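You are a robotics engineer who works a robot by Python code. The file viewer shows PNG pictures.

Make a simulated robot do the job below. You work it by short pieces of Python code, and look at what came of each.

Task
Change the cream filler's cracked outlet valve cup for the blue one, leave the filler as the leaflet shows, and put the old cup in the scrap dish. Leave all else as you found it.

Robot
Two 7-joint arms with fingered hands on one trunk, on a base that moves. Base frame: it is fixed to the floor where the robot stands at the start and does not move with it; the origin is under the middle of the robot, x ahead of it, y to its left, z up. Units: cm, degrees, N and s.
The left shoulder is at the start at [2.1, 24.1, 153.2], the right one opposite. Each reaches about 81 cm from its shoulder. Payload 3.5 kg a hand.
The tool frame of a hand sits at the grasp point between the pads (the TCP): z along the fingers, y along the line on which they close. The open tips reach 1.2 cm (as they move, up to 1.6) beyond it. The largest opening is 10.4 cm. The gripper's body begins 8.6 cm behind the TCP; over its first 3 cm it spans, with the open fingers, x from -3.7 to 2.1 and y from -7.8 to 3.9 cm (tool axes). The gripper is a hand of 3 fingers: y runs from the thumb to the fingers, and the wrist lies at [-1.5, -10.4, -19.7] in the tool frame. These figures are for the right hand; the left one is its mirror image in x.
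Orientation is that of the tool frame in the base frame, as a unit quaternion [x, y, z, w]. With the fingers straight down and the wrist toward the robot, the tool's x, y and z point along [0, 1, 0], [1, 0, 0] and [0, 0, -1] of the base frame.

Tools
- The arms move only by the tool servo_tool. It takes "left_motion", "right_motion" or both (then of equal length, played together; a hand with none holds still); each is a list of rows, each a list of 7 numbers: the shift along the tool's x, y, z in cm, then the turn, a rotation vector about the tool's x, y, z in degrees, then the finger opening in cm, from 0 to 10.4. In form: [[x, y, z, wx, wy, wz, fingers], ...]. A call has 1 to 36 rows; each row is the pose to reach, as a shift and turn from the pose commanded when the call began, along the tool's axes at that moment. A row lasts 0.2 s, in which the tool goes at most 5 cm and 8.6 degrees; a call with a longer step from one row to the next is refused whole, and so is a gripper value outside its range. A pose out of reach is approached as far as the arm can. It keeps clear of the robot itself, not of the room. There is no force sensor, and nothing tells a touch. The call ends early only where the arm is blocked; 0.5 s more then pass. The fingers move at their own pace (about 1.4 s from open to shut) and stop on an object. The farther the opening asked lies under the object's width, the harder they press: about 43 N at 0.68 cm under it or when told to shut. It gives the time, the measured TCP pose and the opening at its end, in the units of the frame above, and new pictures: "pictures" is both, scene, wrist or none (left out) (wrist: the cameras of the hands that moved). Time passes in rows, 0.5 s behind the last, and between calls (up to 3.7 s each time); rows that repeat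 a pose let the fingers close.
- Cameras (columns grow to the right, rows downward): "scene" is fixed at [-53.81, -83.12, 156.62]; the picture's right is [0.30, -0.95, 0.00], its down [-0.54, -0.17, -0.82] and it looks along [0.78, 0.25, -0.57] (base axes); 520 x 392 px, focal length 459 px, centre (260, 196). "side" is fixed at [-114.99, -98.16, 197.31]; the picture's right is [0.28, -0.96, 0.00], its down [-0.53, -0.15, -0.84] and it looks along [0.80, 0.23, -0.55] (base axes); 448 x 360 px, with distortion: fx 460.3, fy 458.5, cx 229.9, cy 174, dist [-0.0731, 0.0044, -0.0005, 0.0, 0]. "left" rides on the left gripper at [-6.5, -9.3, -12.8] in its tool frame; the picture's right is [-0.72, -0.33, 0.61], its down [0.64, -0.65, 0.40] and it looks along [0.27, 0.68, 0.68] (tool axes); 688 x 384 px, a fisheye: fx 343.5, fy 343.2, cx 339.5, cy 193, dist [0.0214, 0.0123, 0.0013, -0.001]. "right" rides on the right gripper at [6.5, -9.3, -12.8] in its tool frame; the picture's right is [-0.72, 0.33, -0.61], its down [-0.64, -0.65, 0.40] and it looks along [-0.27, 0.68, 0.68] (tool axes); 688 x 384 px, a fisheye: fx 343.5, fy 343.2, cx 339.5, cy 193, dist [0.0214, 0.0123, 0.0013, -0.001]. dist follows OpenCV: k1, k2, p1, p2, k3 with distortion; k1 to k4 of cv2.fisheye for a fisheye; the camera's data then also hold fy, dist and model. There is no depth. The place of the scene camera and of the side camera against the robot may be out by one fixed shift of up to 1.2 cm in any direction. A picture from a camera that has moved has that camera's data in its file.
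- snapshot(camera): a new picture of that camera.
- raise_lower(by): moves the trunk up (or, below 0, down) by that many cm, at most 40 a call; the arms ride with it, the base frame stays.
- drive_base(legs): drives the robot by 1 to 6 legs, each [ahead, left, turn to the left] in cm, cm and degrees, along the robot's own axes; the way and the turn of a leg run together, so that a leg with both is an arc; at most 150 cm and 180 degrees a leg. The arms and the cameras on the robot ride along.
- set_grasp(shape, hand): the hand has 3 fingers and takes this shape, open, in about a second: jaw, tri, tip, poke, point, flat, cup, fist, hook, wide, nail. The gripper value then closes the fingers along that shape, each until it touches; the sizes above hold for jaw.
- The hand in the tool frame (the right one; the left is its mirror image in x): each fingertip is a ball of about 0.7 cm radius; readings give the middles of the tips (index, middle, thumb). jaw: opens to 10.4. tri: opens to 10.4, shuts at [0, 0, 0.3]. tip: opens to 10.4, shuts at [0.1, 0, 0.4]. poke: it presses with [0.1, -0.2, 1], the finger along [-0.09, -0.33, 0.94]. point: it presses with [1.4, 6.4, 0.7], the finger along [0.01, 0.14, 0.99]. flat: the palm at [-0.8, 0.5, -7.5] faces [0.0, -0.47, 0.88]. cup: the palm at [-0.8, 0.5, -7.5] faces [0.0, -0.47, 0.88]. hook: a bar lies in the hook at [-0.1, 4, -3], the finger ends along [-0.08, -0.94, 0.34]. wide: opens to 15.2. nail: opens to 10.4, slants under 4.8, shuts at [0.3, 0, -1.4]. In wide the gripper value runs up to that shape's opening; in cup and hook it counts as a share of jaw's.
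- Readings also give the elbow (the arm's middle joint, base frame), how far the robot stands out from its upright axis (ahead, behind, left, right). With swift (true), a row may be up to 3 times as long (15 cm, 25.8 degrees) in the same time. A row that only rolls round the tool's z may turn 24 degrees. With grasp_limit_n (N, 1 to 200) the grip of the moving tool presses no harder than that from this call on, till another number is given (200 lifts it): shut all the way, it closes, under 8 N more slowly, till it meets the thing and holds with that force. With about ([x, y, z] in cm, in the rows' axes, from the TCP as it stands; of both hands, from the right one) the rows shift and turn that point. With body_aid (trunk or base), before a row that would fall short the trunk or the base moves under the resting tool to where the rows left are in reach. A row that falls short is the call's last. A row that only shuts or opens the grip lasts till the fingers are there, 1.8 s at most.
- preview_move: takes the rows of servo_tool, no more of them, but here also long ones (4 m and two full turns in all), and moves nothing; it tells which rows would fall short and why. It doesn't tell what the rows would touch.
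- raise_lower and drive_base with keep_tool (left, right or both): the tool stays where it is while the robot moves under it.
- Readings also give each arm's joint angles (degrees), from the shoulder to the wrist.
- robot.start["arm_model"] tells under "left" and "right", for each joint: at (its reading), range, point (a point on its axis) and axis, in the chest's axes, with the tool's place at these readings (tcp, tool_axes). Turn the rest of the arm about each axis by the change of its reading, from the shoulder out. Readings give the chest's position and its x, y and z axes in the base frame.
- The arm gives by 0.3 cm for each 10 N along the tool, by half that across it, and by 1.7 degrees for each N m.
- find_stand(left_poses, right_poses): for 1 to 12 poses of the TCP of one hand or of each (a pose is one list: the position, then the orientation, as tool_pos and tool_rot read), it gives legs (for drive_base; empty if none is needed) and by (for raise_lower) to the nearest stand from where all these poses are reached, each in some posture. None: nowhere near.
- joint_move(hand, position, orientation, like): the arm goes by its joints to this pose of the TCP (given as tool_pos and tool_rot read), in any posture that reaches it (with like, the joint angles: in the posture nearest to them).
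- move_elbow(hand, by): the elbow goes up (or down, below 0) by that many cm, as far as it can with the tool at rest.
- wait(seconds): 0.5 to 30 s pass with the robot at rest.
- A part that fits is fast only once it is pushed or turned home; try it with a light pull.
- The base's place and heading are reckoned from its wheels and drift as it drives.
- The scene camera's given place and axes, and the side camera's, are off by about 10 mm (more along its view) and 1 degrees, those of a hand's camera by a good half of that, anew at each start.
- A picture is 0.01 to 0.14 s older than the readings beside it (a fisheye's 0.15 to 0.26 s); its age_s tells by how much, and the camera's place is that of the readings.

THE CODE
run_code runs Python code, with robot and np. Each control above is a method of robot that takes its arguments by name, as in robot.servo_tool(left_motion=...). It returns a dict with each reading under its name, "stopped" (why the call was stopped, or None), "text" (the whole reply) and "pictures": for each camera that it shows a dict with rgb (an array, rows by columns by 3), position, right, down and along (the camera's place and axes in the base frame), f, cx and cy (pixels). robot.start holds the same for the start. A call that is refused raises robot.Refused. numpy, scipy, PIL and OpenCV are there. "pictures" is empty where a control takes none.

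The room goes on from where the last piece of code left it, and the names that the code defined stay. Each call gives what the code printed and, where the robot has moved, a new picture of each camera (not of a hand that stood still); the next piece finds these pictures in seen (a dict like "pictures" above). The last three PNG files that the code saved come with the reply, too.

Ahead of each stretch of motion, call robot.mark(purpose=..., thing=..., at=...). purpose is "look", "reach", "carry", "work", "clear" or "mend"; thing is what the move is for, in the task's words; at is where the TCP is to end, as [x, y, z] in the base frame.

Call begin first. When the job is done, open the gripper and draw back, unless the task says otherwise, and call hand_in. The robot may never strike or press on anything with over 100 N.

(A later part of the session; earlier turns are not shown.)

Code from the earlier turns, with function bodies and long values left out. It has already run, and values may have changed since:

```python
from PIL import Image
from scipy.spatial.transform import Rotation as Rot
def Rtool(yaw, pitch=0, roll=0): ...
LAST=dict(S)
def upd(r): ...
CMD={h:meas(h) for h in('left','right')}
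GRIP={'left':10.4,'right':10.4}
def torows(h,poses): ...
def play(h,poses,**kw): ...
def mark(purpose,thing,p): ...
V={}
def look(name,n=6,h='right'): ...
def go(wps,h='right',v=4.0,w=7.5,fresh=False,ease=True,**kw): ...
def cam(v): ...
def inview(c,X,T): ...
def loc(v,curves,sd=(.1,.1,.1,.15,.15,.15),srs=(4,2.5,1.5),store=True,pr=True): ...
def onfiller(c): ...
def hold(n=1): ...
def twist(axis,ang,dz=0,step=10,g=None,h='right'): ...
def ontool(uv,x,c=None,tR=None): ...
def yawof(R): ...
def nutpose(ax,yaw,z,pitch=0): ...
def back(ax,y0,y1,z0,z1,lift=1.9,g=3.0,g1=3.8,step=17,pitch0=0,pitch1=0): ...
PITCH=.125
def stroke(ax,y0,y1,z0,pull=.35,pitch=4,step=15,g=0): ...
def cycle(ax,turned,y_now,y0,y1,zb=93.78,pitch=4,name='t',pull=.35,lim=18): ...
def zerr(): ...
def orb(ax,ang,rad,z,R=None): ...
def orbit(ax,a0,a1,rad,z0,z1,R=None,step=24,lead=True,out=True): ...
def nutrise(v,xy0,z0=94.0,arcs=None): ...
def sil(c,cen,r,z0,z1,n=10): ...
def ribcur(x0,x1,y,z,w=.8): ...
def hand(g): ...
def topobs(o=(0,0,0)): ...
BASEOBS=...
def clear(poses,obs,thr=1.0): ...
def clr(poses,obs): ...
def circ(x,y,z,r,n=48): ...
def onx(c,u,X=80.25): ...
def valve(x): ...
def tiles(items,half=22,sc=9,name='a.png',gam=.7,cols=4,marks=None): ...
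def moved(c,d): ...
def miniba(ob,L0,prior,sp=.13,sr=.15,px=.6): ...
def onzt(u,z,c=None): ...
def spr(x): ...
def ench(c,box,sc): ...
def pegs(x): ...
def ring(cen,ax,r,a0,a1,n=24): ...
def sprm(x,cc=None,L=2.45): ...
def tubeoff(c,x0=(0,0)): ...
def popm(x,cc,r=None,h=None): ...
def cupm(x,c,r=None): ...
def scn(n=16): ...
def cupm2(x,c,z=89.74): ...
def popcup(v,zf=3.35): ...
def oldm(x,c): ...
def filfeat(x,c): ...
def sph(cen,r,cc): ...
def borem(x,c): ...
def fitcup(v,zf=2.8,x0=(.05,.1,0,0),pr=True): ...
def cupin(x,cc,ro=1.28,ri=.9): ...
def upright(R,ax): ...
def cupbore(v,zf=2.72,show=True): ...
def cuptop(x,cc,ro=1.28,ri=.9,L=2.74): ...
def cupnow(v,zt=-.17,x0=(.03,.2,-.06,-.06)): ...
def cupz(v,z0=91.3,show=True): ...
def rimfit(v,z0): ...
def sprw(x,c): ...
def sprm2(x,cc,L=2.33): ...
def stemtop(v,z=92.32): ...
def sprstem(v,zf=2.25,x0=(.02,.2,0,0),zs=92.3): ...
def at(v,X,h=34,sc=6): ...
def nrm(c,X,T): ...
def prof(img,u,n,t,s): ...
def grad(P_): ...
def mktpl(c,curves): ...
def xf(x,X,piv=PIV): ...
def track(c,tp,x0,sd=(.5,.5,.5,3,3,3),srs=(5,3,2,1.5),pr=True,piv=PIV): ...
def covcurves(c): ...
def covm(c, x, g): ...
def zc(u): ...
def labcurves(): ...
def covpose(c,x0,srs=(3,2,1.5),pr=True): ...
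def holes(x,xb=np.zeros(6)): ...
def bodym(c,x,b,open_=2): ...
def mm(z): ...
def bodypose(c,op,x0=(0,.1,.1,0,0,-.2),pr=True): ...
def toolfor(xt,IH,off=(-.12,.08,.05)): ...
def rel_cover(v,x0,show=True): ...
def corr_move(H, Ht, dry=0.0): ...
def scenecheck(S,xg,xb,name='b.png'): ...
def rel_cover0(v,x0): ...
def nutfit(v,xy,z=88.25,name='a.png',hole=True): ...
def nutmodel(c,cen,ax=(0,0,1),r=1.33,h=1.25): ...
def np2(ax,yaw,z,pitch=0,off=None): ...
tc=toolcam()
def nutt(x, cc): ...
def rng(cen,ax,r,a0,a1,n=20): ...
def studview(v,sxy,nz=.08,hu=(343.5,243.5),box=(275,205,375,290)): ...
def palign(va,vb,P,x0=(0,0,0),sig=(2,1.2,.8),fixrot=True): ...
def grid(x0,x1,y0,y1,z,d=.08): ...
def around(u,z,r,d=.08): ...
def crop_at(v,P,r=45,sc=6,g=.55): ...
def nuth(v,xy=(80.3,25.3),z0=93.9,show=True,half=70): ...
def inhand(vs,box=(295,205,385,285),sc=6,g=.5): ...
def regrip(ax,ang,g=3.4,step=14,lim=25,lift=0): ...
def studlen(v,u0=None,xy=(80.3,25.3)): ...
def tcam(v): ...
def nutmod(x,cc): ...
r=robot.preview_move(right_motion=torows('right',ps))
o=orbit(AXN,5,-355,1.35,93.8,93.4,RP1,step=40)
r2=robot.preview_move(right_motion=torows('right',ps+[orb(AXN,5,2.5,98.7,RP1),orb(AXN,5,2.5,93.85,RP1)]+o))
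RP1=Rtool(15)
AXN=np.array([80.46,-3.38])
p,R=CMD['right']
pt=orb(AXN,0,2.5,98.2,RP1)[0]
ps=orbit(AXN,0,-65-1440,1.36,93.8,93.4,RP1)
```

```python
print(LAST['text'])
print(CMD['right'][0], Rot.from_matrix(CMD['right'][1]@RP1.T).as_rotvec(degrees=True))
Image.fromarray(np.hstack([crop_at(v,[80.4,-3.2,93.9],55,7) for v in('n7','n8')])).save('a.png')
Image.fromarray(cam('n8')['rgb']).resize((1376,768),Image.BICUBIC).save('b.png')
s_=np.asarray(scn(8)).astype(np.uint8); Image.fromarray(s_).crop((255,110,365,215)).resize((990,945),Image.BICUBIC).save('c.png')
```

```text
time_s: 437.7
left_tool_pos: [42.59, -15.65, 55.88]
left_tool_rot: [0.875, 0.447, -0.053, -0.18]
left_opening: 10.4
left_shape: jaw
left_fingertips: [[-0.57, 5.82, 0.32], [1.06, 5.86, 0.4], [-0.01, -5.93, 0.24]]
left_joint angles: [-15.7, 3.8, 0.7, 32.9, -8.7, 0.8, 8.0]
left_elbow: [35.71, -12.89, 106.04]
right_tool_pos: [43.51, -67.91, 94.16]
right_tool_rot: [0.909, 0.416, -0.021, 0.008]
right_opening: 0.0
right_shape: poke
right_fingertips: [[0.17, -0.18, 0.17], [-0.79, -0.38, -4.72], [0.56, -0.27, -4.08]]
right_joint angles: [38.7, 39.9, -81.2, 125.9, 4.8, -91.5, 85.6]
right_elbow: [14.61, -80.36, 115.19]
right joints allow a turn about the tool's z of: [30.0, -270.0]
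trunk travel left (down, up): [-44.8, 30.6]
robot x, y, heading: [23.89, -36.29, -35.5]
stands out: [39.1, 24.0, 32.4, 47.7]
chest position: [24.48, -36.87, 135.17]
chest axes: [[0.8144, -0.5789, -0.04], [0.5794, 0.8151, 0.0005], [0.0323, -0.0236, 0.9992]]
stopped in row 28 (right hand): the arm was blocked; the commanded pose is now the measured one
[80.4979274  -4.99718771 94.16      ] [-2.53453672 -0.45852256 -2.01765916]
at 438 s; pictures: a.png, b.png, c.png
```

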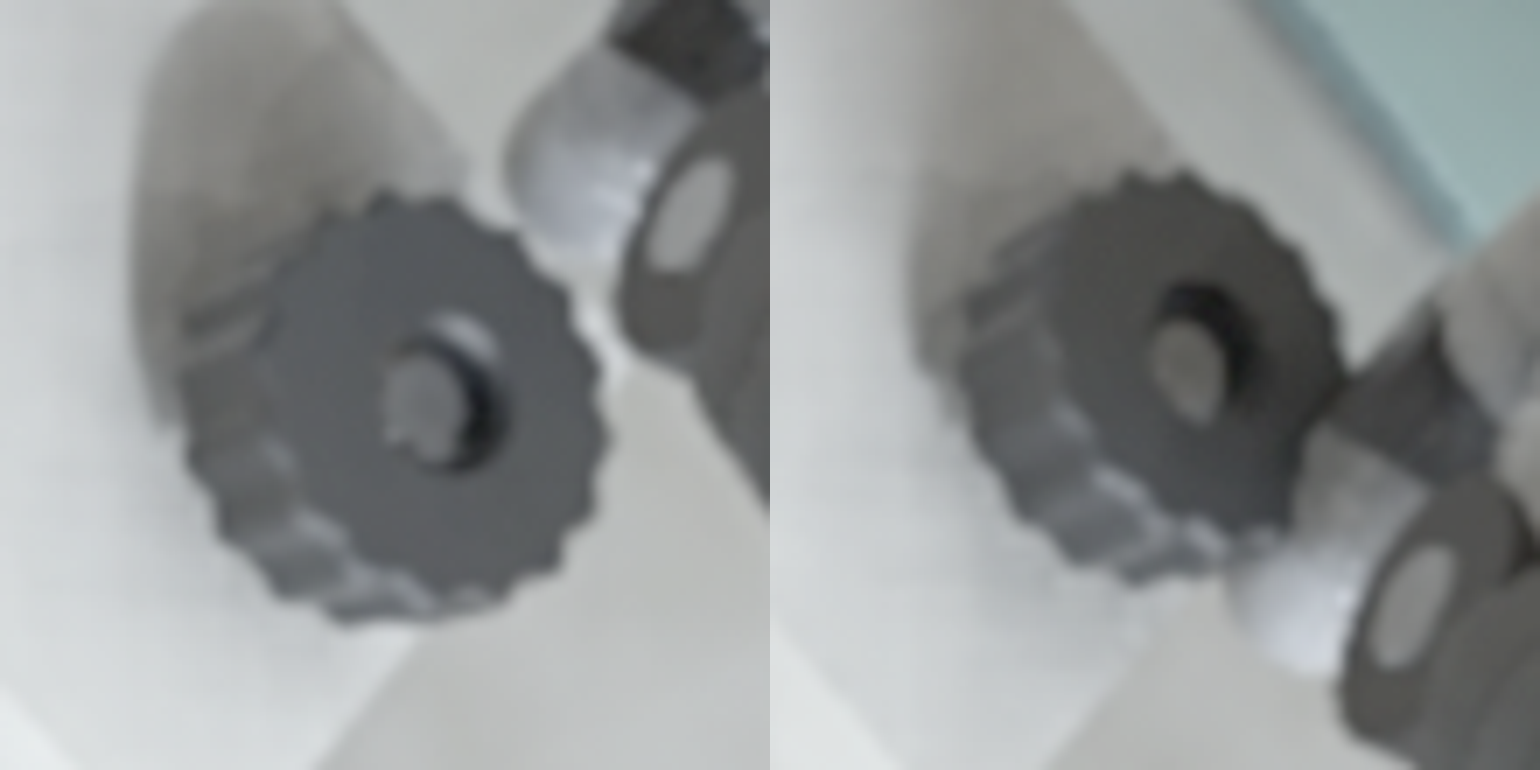

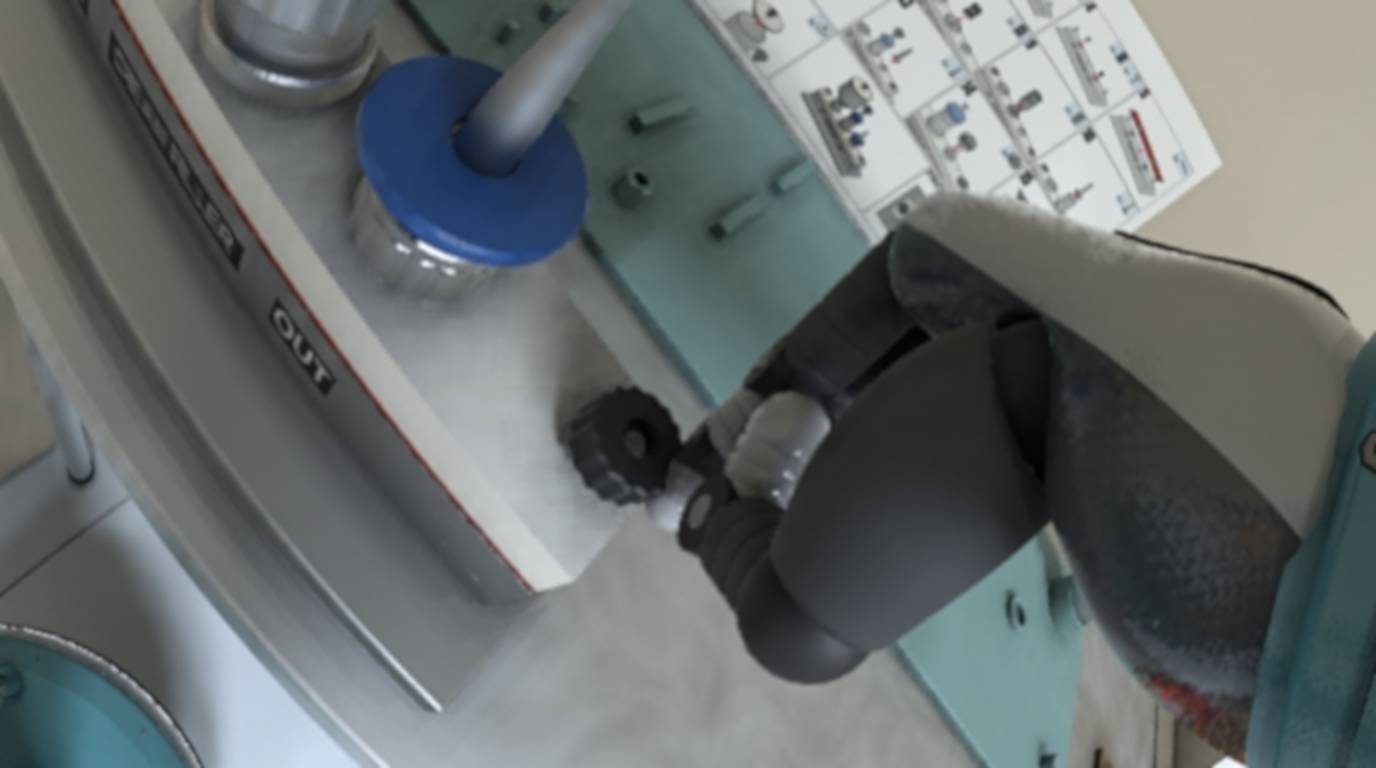

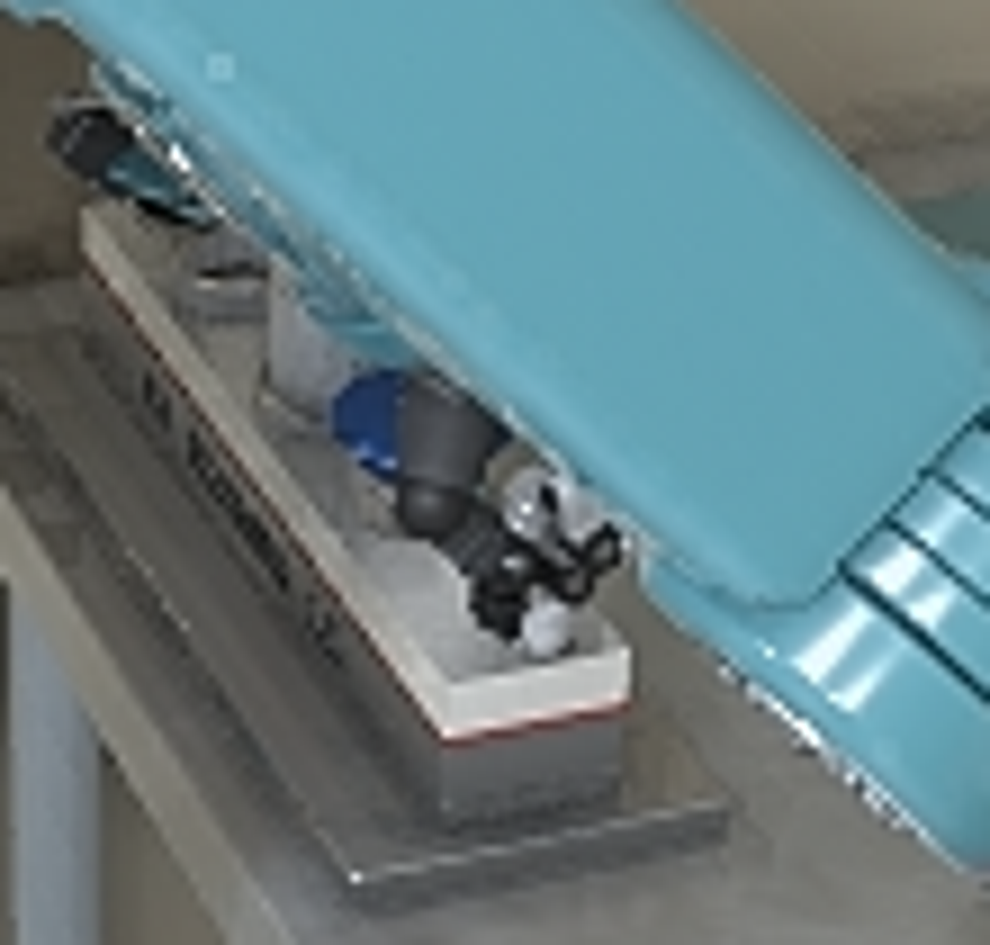

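```python
p,R=CMD['right']
pa=np.array([80.5,-4.6,98.4])
mark('mend','near cover nut',pa)
go([(p+[0,-.8,.1],RP1,0,.8),(p+[0,-.8,2.2],RP1,0,2),(pa,RP1,0)],v=2.5)
look('n9')
print([(k,(V[k]['cmd'][0]).round(2).tolist(),round(V[k]['open'],1)) for k in V if 'cmd' in V[k] and abs(V[k]['cmd'][0][1]+3.3)<3 and V[k]['cmd'][0][2]<101 and abs(V[k]['cmd'][0][0]-80.4)<3])
Image.fromarray(np.hstack([crop_at(v,[80.4,-3.2,93.9],45,8) for v in('n7','n9')])).save('a.png')
```

```text
right t 439.1 pos [80.42 -4.74 98.5 ] err [-0.08 -0.14  0.1 ] rot err [ 0.3 -0.3  0.3] open 0.0 q [42.3, 42.9, -78.5, 133.0, 10.2, -92.7, 84.2] elbow [ 74.2  -36.61 117.31]
[('n2', [80.28, -3.54, 97.2], 1.9), ('n3', [80.33, -3.28, 95.6], 1.9), ('n4', [80.57, -3.25, 94.7], 1.8), ('n5', [80.54, -3.25, 94.2], 1.8), ('n6', [80.6, -3.34, 94.1], 1.8), ('n7', [83.08, -3.53, 94.23], 0.0), ('n8', [80.5, -5.0, 94.16], 0.0), ('n9', [80.5, -4.6, 98.4], 0.0), ('n10', [80.24, -3.23, 94.13], 1.3), ('n11', [80.2, -3.32, 94.23], 1.3), ('n12', [80.21, -3.4, 94.28], 1.3), ('n13', [80.37, -3.48, 94.33], 1.3), ('n14', [80.35, -3.21, 93.85], 3.6), ('n15', [80.39, -3.46, 94.25], 1.7), ('n16', [80.39, -3.46, 94.55], 1.6), ('n17', [80.39, -3.46, 94.39], 1.3), ('n18', [80.39, -3.46, 94.46], 1.8), ('n19', [80.39, -3.46, 94.54], 1.7), ('n20', [80.39, -3.46, 94.7], 1.8), ('n21', [80.39, -3.46, 94.78], 1.7), ('n22', [80.39, -3.46, 96.98], 1.6)]
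at 439 s; pictures: scene, right, side, a.png
```

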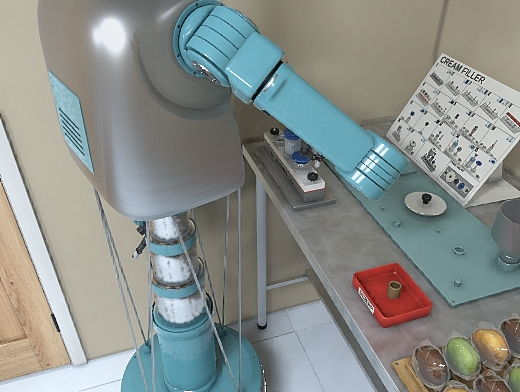

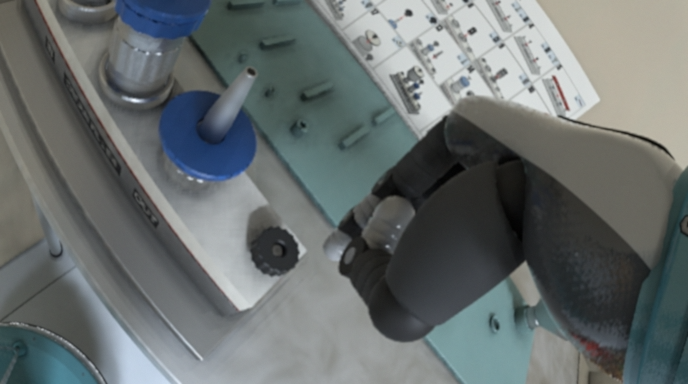

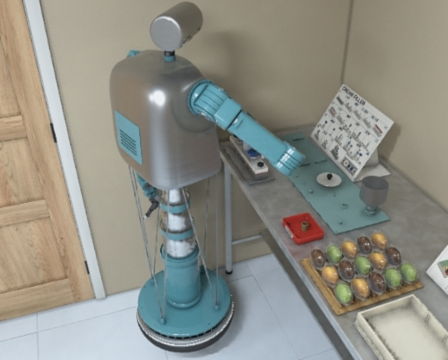

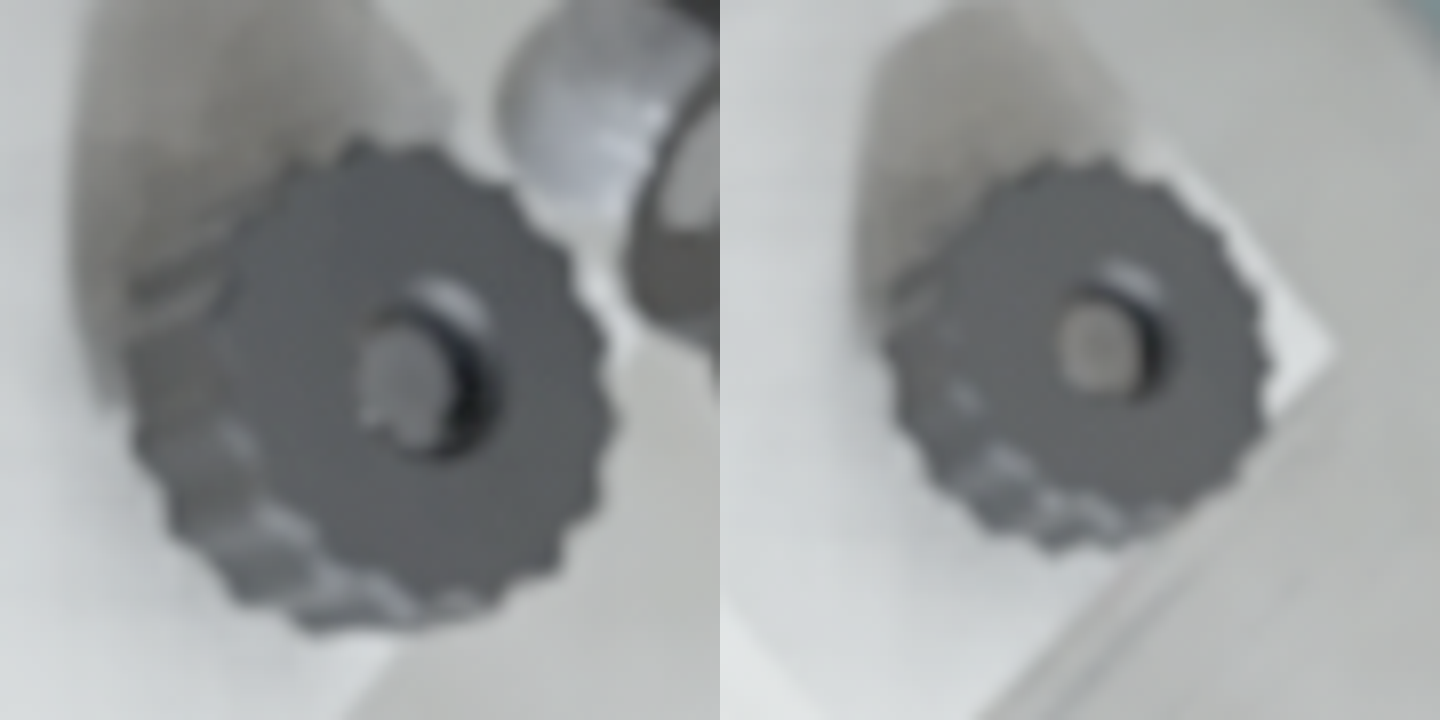

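```python
AXN=np.array([80.42,-3.36]); OT=np.array([0,.03,0])
def npn(y,z,pitch=0): return np2(AXN,y,z,pitch,OT)
for pitch in(0,2):
    seq=[(*npn(y,98.0,pitch),3.4) for y in np.arange(30,211,20)]+[(*npn(210,94.3,pitch),3.4)]+[(*npn(y,94.2,pitch),0) for y in np.arange(190,-11,-20)]
    print(robot.preview_move(right_motion=torows('right',seq))['text'][:500])
    clear([(p,R,g if g else 2.2) for p,R,g in seq],topobs()+BASEOBS,1.5)
print([(k,V[k]['q']) for k in('n10','n13','n14','n15')])
```

```text
right hand would fall short: row 10, 11, 12 (row 10: joint 6, 7 at its end (1 is at the shoulder); short by 0.2 cm and 88.0 degrees; another posture of the arm reaches the last pose; with body_aid the robot looks for a place from which the rows are in reach)
right fingertips at the last pose, as now bent (base frame): [[44.9, -66.8, 94.0], [43.7, -66.8, 99.0], [45.0, -66.3, 98.4]]
clearance {'nozzle': (0.91, 4, [-1.1, 4.8, -2.8]), 'cover': (0.61, 11, [0.6, 1.8, 0.4]), 'flange': (-0.4, 15, [-1.1, 4.0, -2.1]), 'nnut': (0.65, 15, [-1.1, 4.0, -2.1])} rows 22
right hand would fall short: row 10, 11, 12 (row 10: joint 6, 7 at its end (1 is at the shoulder); short by 0.2 cm and 88.0 degrees; another posture of the arm reaches the last pose; with body_aid the robot looks for a place from which the rows are in reach)
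right fingertips at the last pose, as now bent (base frame): [[44.9, -66.8, 94.0], [43.7, -66.7, 98.9], [45.0, -66.2, 98.4]]
clearance {'nozzle': (0.99, 4, [-1.1, 4.8, -2.8]), 'cover': (0.58, 21, [0.0, -1.8, 0.3]), 'flange': (-0.26, 15, [-1.1, 4.0, -2.1]), 'nnut': (0.76, 15, [-1.1, 3.6, -1.3])} rows 22
[('n10', [70.0, 49.9, -111.3, 120.8, 24.0, -38.9, 53.7]), ('n13', [67.5, 17.7, -94.4, 76.3, 95.4, -99.8, -135.8]), ('n14', [26.5, 33.3, -67.4, 123.7, -1.3, -94.2, 79.8]), ('n15', [72.3, 14.5, -102.3, 70.7, 104.3, -98.5, -139.2])]
at 439 s; pictures: scene, side
```

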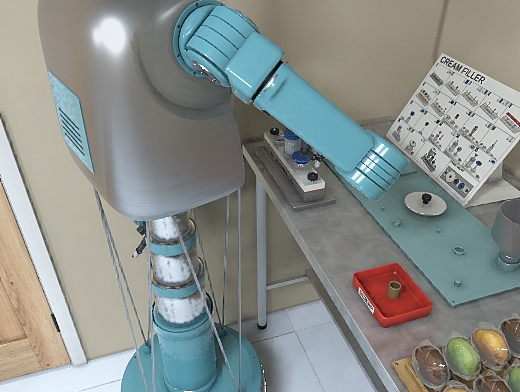

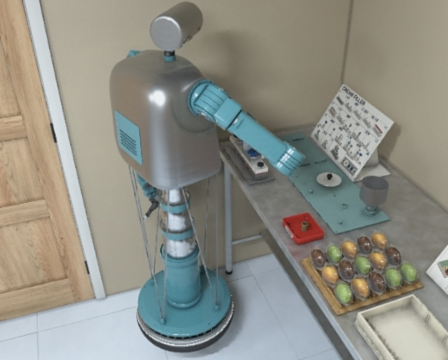

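```python
seq=[(*npn(y,98.2,4),3.5) for y in np.r_[24,40,np.arange(60,181,20)]]+[(*npn(198,97.4,4),3.6),(*npn(208,96.2,4),3.6),(*npn(210,95.0,4),3.6),(*npn(210,94.4,4),3.6),(*npn(210,94.28,4),3.6)]
seq[0]=(seq[0][0]+[0,-.8,0],seq[0][1],3.5); seq[1]=(seq[1][0]+[0,-.6,0],seq[1][1],3.5); seq[2]=(seq[2][0]+[0,-.3,0],seq[2][1],3.5)
def cw(y0,y1,z0,push=.15,step=16,pitch=4):
    n=int(np.ceil(abs(y1-y0)/step)); fr=np.r_[.5,np.arange(1.5,n),n-.12,n]/n
    return [(*npn(y0+(y1-y0)*f,z0+f*(y1-y0)/360*PITCH-push*min(1,f*6),pitch),0) for f in fr]
st=cw(210,-5,94.28)
t=robot.preview_move(right_motion=torows('right',seq+st))['text']; print(t[:300])
clear(seq+[(p,R,2.0) for p,R,g in st],topobs()+BASEOBS,1.5)
```

```text
right hand would fall short: row 10, 11, 12, 13, 14, 15, 16 (row 10: joint 6, 7 at its end (1 is at the shoulder); short by 0.2 cm and 99.0 degrees; another posture of the arm reaches the last pose; with body_aid the robot looks for a place from which the rows are in reach)
right fingertips at the l
clearance {'nozzle': (1.06, 4, [-1.1, 4.8, -2.8]), 'cover': (0.37, 28, [0.0, -1.8, 0.3]), 'flange': (-0.14, 20, [-1.1, 3.9, -2.1]), 'nnut': (0.88, 20, [-1.1, 3.5, -1.3])} rows 30
at 439 s; pictures: scene, side
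```

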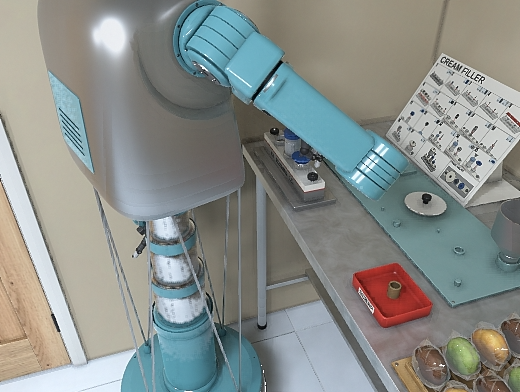

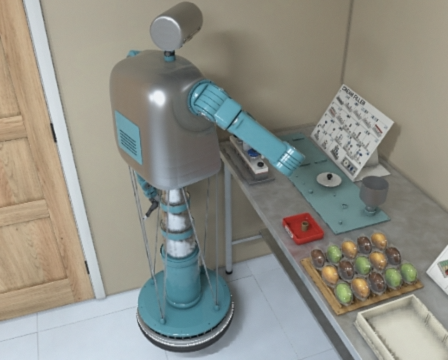

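```python
print(np.round(torows('right',seq+st),1)[6:20])
```

```text
[[   1.2    0.3    0.2   -2.3    4.4 -124.9    3.5]
 [   1.2    0.3    0.2   -1.6    5.1 -144.9    3.5]
 [   1.2    0.3    0.2   -0.8    5.8 -164.9    3.5]
 [   1.2    0.3    1.    -0.2   -6.2  176.9    3.6]
 [   1.2    0.3    2.2   -0.7   -5.8  166.9    3.6]
 [   1.2    0.3    3.4   -0.8   -5.8  164.9    3.6]
 [   1.2    0.3    4.    -0.8   -5.8  164.9    3.6]
 [   1.2    0.3    4.1   -0.8   -5.8  164.9    3.6]
 [   1.2    0.3    4.2   -0.4   -6.   172.6    0. ]
 [   1.2    0.3    4.2   -0.4    6.  -171.9    0. ]
 [   1.2    0.3    4.3   -1.1    5.5 -156.5    0. ]
 [   1.2    0.3    4.3   -1.7    4.9 -141.2    0. ]
 [   1.2    0.3    4.3   -2.2    4.4 -125.8    0. ]
 [   1.2    0.3    4.3   -2.7    3.9 -110.5    0. ]]
at 439 s; pictures: none, as the robot has not moved
```

```python
def torows(h,poses):
    p0,R0=CMD[h]; out=[]; last=np.zeros(3)
    for p,R,g in poses:
        v=np.degrees(Rot.from_matrix(R0.T@R).as_rotvec()); n=np.linalg.norm(v)
        if n>90:
            v2=v*(n-360)/n
            if np.linalg.norm(v2-last)<np.linalg.norm(v-last): v=v2
        last=v; out.append([*map(float,R0.T@(p-p0)),*map(float,v),float(np.clip(g,0,15.2))])
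    return out
t=robot.preview_move(right_motion=torows('right',seq+st))['text']; print(t[:300])
if t.startswith('every row'):
    mark('mend','near cover nut',seq[-1][0])
    upd(robot.set_grasp(shape='tri',hand='right')); GRIP['right']=10.4
    p,R=CMD['right']
    # fingers close first (not while passing the nozzle)
    pre=[(p,R,3.5)]
    play('right',pre+seq,swift=True); print(LAST['right_fingertips']); look('u1')
    Image.fromarray(inhand(['u1'],sc=8)).save('a.png')
```

```text
every row is in reach
right fingertips at the last pose, as now bent (base frame): [[44.9, -66.8, 93.8], [43.6, -66.6, 98.8], [44.8, -66.0, 98.2]]
right t 445.7 pos [80.45 -3.49 94.25] err [ 0.   -0.14 -0.03] rot err [ 0.6 -0.3  0.3] open 3.75 q [73.9, 15.5, -104.9, 71.1, 107.9, -94.7, -136.8] elbow [ 81.93 -20.5  125.12]
[[0.93, 2.6, 0.38], [-0.78, 2.5, 0.38], [0.03, -2.59, 0.28]]
at 446 s; pictures: scene, right, side, a.png
```

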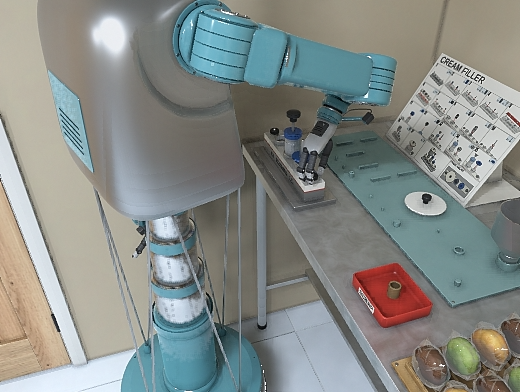

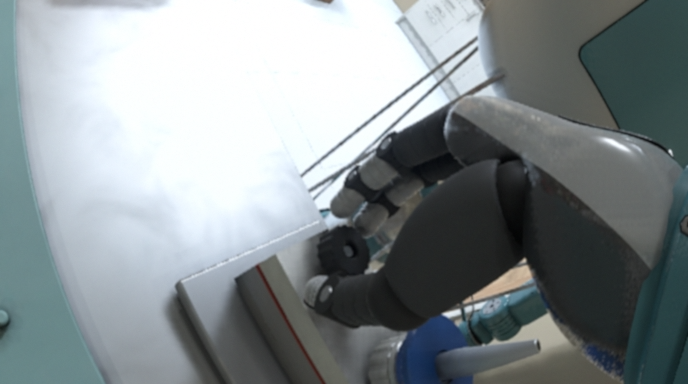

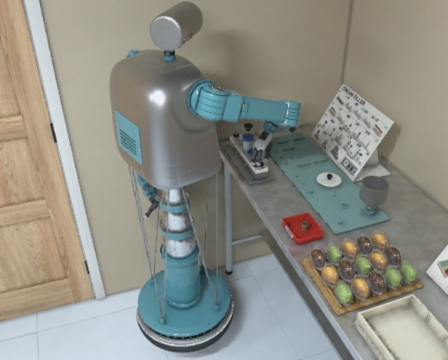

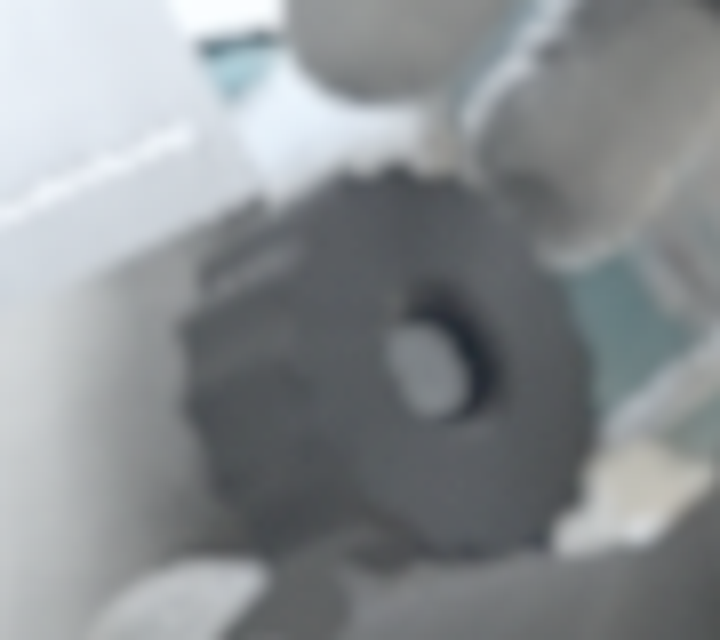

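```python
def npn(y,z,pitch=0):
    f=np.clip((y-50)/160,0,1); return np2(AXN+np.array([-.03,.2])*f,y,z,pitch,OT)
p,R=npn(210,94.28,4)
play('right',[(p,R,3.0),(p,R,0),(p,R,0)],grasp_limit_n=15); print(LAST['right_fingertips']); look('u2')
st=cw(210,-5,94.28,push=.15)
mark('work','near cover nut',st[-1][0])
play('right',st,swift=True); print(LAST['right_fingertips']); look('u3')
Image.fromarray(inhand(['n6','u2','u3'],sc=6)).save('a.png')
```

```text
right t 447.8 pos [80.34 -3.07 94.31] err [-0.08  0.08  0.03] rot err [ 0.5 -0.4  0.3] open 2.18 q [74.0, 15.2, -104.8, 70.9, 107.9, -94.8, -136.7] elbow [ 81.98 -20.33 125.45]
[[0.82, 1.52, 0.35], [-0.9, 1.92, 0.42], [0.0, -1.79, 0.33]]
right t 451.5 pos [80.04 -2.94 94.26] err [-0.35  0.42  0.2 ] rot err [ 1.2 -0.1  0.9] open 2.05 q [24.1, 27.9, -67.9, 122.1, -10.7, -103.1, 88.1] elbow [ 68.05 -31.75 109.62]
[[0.94, 1.56, 0.38], [-0.87, 1.83, 0.27], [0.19, -1.78, 0.34]]
at 451 s; pictures: scene, right, side, a.png
```

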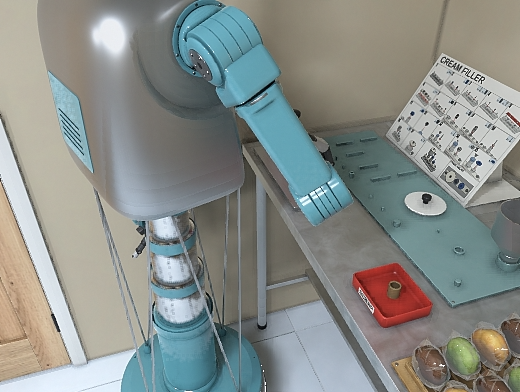

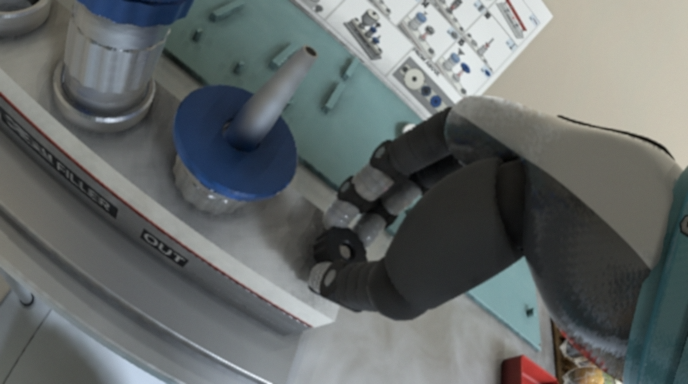

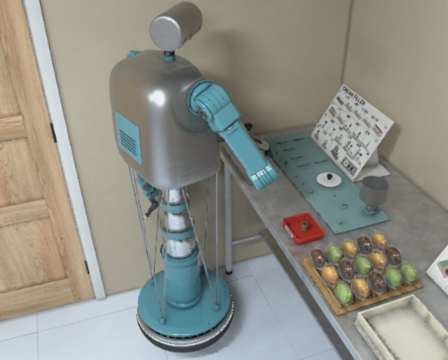

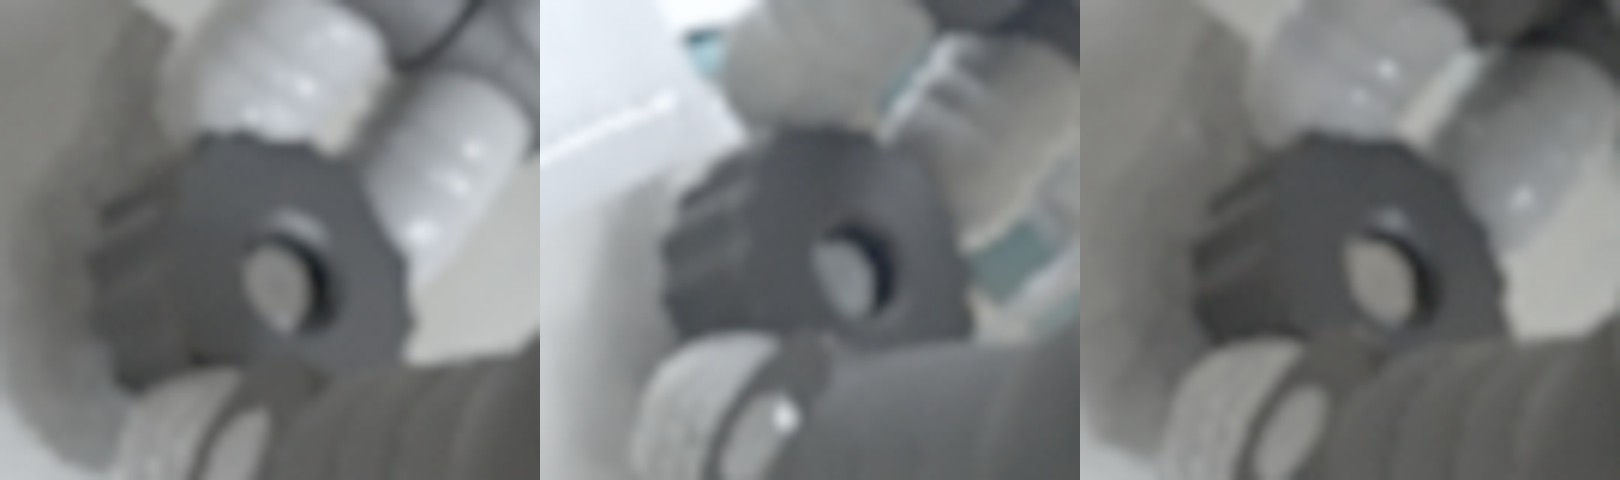

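```python
p,R=CMD['right']
play('right',[(p+[0,0,.3],R,0),(p+[0,0,.5],R,0)]); print(LAST['right_fingertips']); look('u4')
Image.fromarray(inhand(['u3','u4'],sc=8)).save('a.png')
```

```text
right t 452.0 pos [80.11 -2.88 94.35] err [-0.29  0.48 -0.21] rot err [0.9 0.1 0.9] open 2.06 q [24.2, 27.8, -67.7, 122.3, -10.5, -103.5, 87.8] elbow [ 68.17 -31.69 109.81]
[[0.94, 1.56, 0.38], [-0.87, 1.83, 0.27], [0.19, -1.78, 0.34]]
at 452 s; pictures: scene, side, a.png
```

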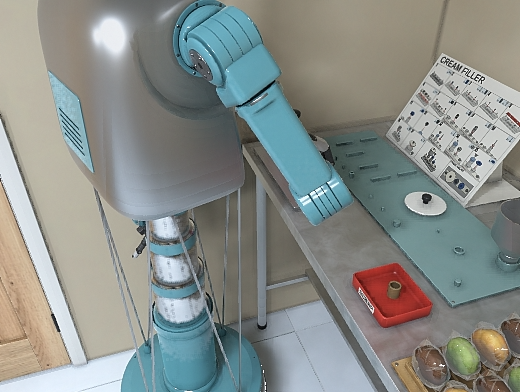

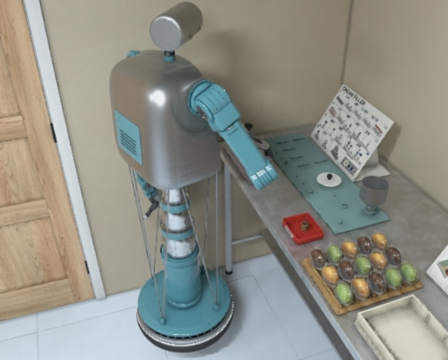

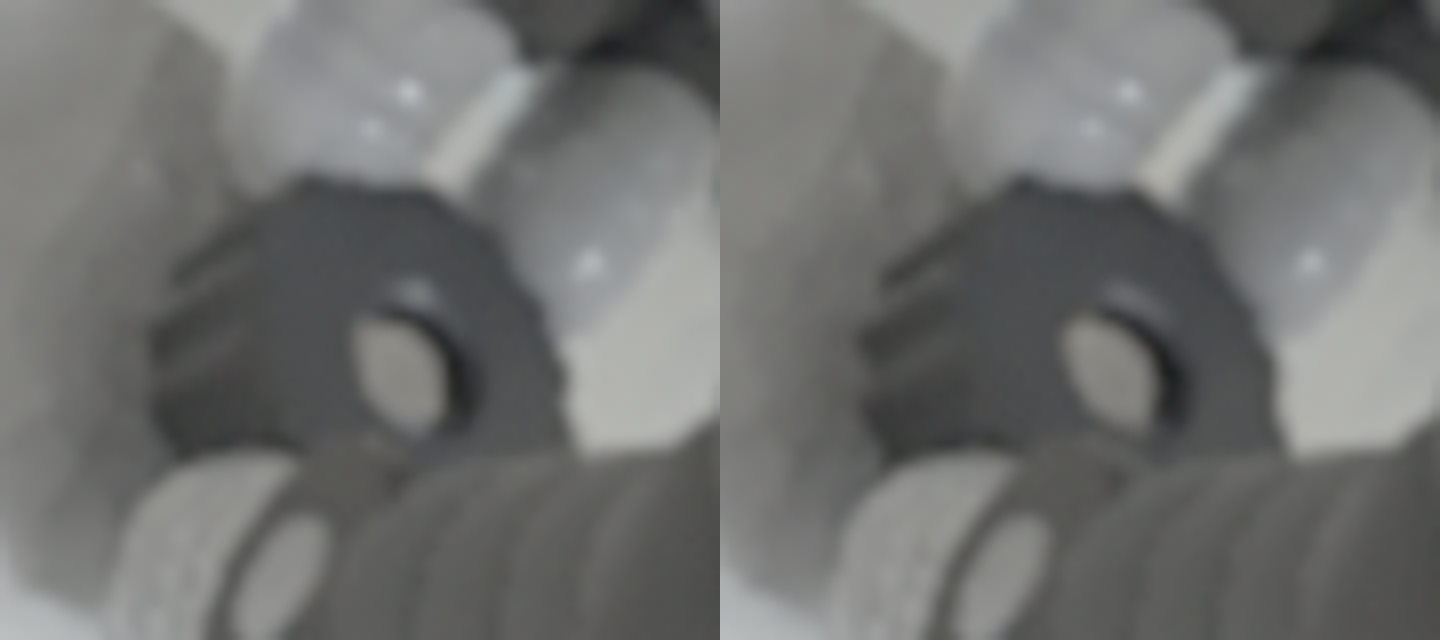

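```python
am=robot.start['arm_model']['right']
print([j['range'] for j in am['joints']] if isinstance(am,dict) and 'joints' in am else am)
for k in('n10','n11','n12','n13','n14','n15','n16','u1','u2','u3','n5','n6'):
    p,R=V[k]['cmd']; t,Rm=V[k]['tool']; print(k,round(np.degrees(np.arctan2(R[1,1],R[0,1]))),p.round(2),(t-p).round(2),V[k]['q'],V[k]['open'])
```

```text
{'at': [-21.94, 68.36, -18.22, 93.81, 36.16, -18.23, 34.32], 'range': [[-66.0, 170.0], [-23.0, 147.0], [-147.0, 147.0], [2.0, 144.0], [-164.0, 164.0], [-115.0, 115.0], [-172.0, 172.0]], 'point': [[2.0, -17.35, 0.0], [2.0, -24.05, 0.0], [0.75, -32.46, -3.1], [0.06, -51.76, -12.11], [6.77, -52.82, -18.56], [21.53, -49.47, -29.92], [24.86, -49.47, -34.31]], 'axis': [[0.0, -1.0, 0.0], [-0.9276, 0.0, 0.3736], [-0.1378, -0.9295, -0.3421], [0.6199, -0.3503, 0.7022], [0.78, 0.1769, -0.6003], [0.4497, -0.8255, 0.341], [0.6046, 0.0003, -0.7965]], 'slides': [False, False, False, False, False, False, False], 'tcp': [32.04, -47.96, -49.61], 'tool_axes': [[-0.0007, 1.0, -0.0001], [1.0, 0.0007, 0.0035], [0.0035, -0.0001, -1.0]]}
n10 66 [80.24 -3.23 94.13] [-0.32  0.04 -0.16] [70.0, 49.9, -111.3, 120.8, 24.0, -38.9, 53.7] 1.32
n11 108 [80.2  -3.32 94.23] [-0.18  0.14 -0.23] [53.9, 48.9, -83.2, 106.7, 83.7, -45.4, -41.8] 1.33
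n12 140 [80.21 -3.4  94.28] [-0.11  0.13 -0.26] [57.7, 39.6, -82.4, 92.8, 100.4, -65.8, -79.2] 1.31
n13 -145 [80.37 -3.48 94.33] [-0.18  0.09 -0.32] [67.5, 17.7, -94.4, 76.3, 95.4, -99.8, -135.8] 1.32
n14 8 [80.35 -3.21 93.85] [-0.25  0.04  0.19] [26.5, 33.3, -67.4, 123.7, -1.3, -94.2, 79.8] 3.58
n15 -145 [80.39 -3.46 94.25] [-0.16  0.17  0.02] [72.3, 14.5, -102.3, 70.7, 104.3, -98.5, -139.2] 1.71
n16 -145 [80.39 -3.46 94.55] [-0.14  0.12 -0.23] [72.3, 14.6, -102.3, 70.9, 104.3, -98.5, -139.1] 1.64
u1 -150 [80.45 -3.35 94.28] [ 0.   -0.14 -0.03] [73.9, 15.5, -104.9, 71.1, 107.9, -94.7, -136.8] 3.75
u2 -150 [80.42 -3.15 94.28] [-0.08  0.08  0.03] [74.0, 15.2, -104.8, 70.9, 107.9, -94.8, -136.7] 2.18
u3 -5 [80.39 -3.36 94.06] [-0.35  0.42  0.2 ] [24.1, 27.9, -67.9, 122.1, -10.7, -103.1, 88.1] 2.05
n5 50 [80.54 -3.25 94.2 ] [-0.35  0.15  0.22] [49.8, 49.8, -88.9, 124.5, 18.1, -57.2, 58.5] 1.76
n6 -2 [80.6  -3.34 94.1 ] [-0.3   0.18  0.28] [38.5, 32.6, -79.7, 122.0, 5.0, -101.6, 97.8] 1.77
at 452 s; pictures: none, as the robot has not moved
```

```python
for k,u,zt in(('n5',(341.3,250.3),94.35),('n6',(343.2,251.5),94.35),('u1',(349.5,249.5),94.35),('u2',(347.5,249.5),94.35),('u3',(346.5,249.8),94.28)):
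    t,Rm=V[k]['tool']; q=onzt(u,t[2]-zt,tc); p,R=V[k]['cmd']; tp=V[k]['tips']
    A=np.c_[2*tp[:,:2],np.ones(3)]; cc=np.linalg.solve(A,(tp[:,:2]**2).sum(1))[:2]
    print(k,'vis',q.round(2),'tips centre',cc.round(2),'world vis',(t+Rm@q)[:2].round(2),'world tips',(t+Rm@np.r_[cc,0])[:2].round(2),'cmd axis',(p+R@np.r_[cc,0])[:2].round(2))
```

```text
n5 vis [-0.02 -0.01  0.07] tips centre [-0.01 -0.03] world vis [80.2  -3.12] world tips [80.18 -3.12] cmd axis [80.53 -3.27]
n6 vis [-0.13 -0.02  0.03] tips centre [ 0.01 -0.18] world vis [80.27 -3.28] world tips [80.12 -3.14] cmd axis [80.42 -3.32]
u1 vis [-0.34  0.22 -0.1 ] tips centre [0.22 0.05] world vis [80.09 -3.3 ] world tips [80.52 -3.7 ] cmd axis [80.51 -3.56]
u2 vis [-0.27  0.19 -0.04] tips centre [-0.42  0.07] world vis [80.04 -2.93] world tips [80.06 -2.74] cmd axis [80.14 -2.81]
u3 vis [-0.23  0.15 -0.02] tips centre [-0.21  0.06] world vis [80.17 -3.18] world tips [80.08 -3.15] cmd axis [80.44 -3.57]
at 452 s; pictures: none, as the robot has not moved
```

```python
def npn(y,z,pitch=0):
    f=np.clip((y-50)/160,0,1); return np2(np.array([80.43,-3.3])*(1-f)+np.array([80.32,-3.12])*f,y,z,pitch,np.array([-.08,.03,0]))
def windback(y0,y1,z0,z1,g=3.3,lift=2.0,pitch=4):
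    n=int(np.ceil((y1-y0)/21)); ys=y0+(y1-y0)*np.r_[.55,np.arange(1.5,n),n-.08,n]/n
    out=[(CMD['right'][0],CMD['right'][1],g)]
    for y in ys:
        h=lift*np.clip(min((y-y0)/50,(y1-y)/55),0,1); out.append((*npn(y,z0+(z1-z0)*(y-y0)/(y1-y0)+h,pitch),g))
    return out
wb=windback(-5,212,94.2,94.2)
clear(wb,topobs()+BASEOBS+[('nut',80.27,-3.27,92.5,94.28,1.35)],1.5)
wb2=windback(0,212,93.85,93.85,lift=2.3)
clear(wb2[1:],topobs()+BASEOBS+[('nut',80.27,-3.27,92.5,93.9,1.35)],1.5)
clear([(p,R,2.0) for p,R,g in cw(212,0,93.85,push=0)],topobs()+BASEOBS,1.5)
print(robot.preview_move(right_motion=torows('right',wb+cw(212,0,94.2,push=0)))['text'][:100])
```

```text
clearance {'cover': (0.47, 13, [0.0, -2.4, 0.3]), 'nut': (0.16, 1, [0.0, -2.4, 0.3]), 'flange': (0.44, 6, [-1.1, 3.7, -0.6]), 'nozzle': (0.95, 6, [-1.1, 4.7, -2.8]), 'nnut': (1.49, 6, [-1.1, 3.7, -0.6])} rows 14
clearance {'cover': (0.12, 12, [0.0, -2.4, 0.3]), 'nut': (0.16, 0, [0.0, -2.4, 0.3]), 'flange': (0.39, 5, [-1.1, 3.7, -0.6]), 'nozzle': (0.96, 5, [-1.1, 4.7, -2.8]), 'nnut': (1.45, 5, [-1.1, 3.7, -0.6])} rows 13
clearance {'cover': (0.1, 15, [0.0, -1.8, 0.3]), 'flange': (-0.29, 6, [-1.1, 3.9, -2.1]), 'nnut': (0.7, 6, [-1.1, 3.9, -2.1]), 'nozzle': (1.4, 7, [-1.1, 4.4, -2.8])} rows 16
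every row is in reach
right fingertips at the last pose, as now bent (base frame): [[46.4, -67.4, 93
at 452 s; pictures: scene, side
```

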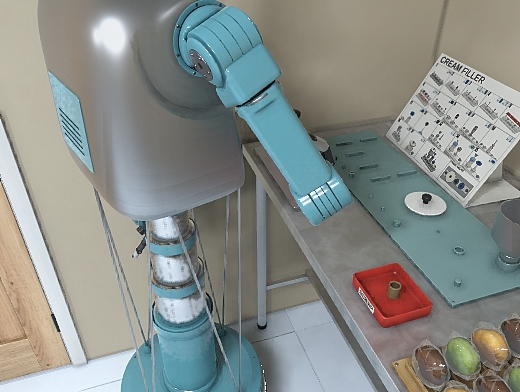

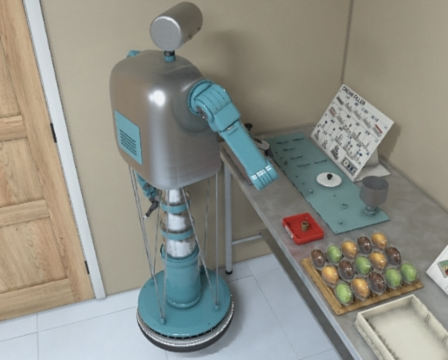

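```python
def nstroke(yn,z,lim=15,y1=0,pitch=5,y0=212):
    wb=windback(yn,y0,CMD['right'][0][2] if CMD['right'][0][2]<z+.2 else z,z,g=3.5,lift=2.0+max(0,94.2-z),pitch=pitch)
    if CMD['right'][0][2]>z+.2: wb[0]=(np.r_[wb[0][0][:2],z],wb[0][1],wb[0][2])
    p,R,_=wb[-1]
    r=play('right',wb+[(p,R,0),(p,R,0)]+([] if len(wb)>18 else []),swift=True,grasp_limit_n=lim)
    if r.get('stopped'): return False
    r=play('right',cw(y0,y1,z,push=0,pitch=pitch),swift=True); print(LAST['right_fingertips'])
    return not r.get('stopped')
mark('work','near cover nut',npn(0,94.05,5)[0])
ok=nstroke(-5,94.22); look('u5')
if ok: ok=nstroke(0,94.15); look('u6')
Image.fromarray(inhand(['u3','u5','u6'],sc=6)).save('a.png')
```

```text
right t 456.4 pos [80.31 -3.45 94.18] err [-0.08 -0.27 -0.04] rot err [ 0.3 -0.5  0.1] open 1.87 q [72.8, 14.5, -103.3, 69.7, 106.3, -97.2, -137.9] elbow [ 81.56 -20.15 124.75]
right t 459.8 pos [80.15 -2.96 94.3 ] err [-0.25  0.26  0.15] rot err [ 1.3 -0.2  0.4] open 1.74 q [19.8, 28.7, -64.5, 123.2, -13.9, -98.1, 82.0] elbow [ 66.35 -32.92 109.41]
[[0.93, 1.4, 0.43], [-0.78, 1.72, 0.41], [0.02, -1.92, 0.34]]
right t 465.0 pos [80.2  -3.24 94.15] err [-0.19 -0.07  0.  ] rot err [ 0.6 -0.1  0.1] open 1.93 q [70.7, 14.8, -100.0, 69.4, 103.8, -99.2, -137.8] elbow [ 81.55 -20.25 123.73]
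right t 468.4 pos [80.22 -2.92 94.25] err [-0.18  0.3   0.17] rot err [ 1.1 -0.1  0.5] open 1.97 q [15.1, 26.1, -59.2, 122.9, -17.0, -96.9, 76.7] elbow [ 64.34 -32.46 107.98]
[[0.71, 1.39, 0.46], [-0.86, 1.72, 0.37], [0.02, -1.92, 0.34]]
at 468 s; pictures: scene, right, side, a.png
```

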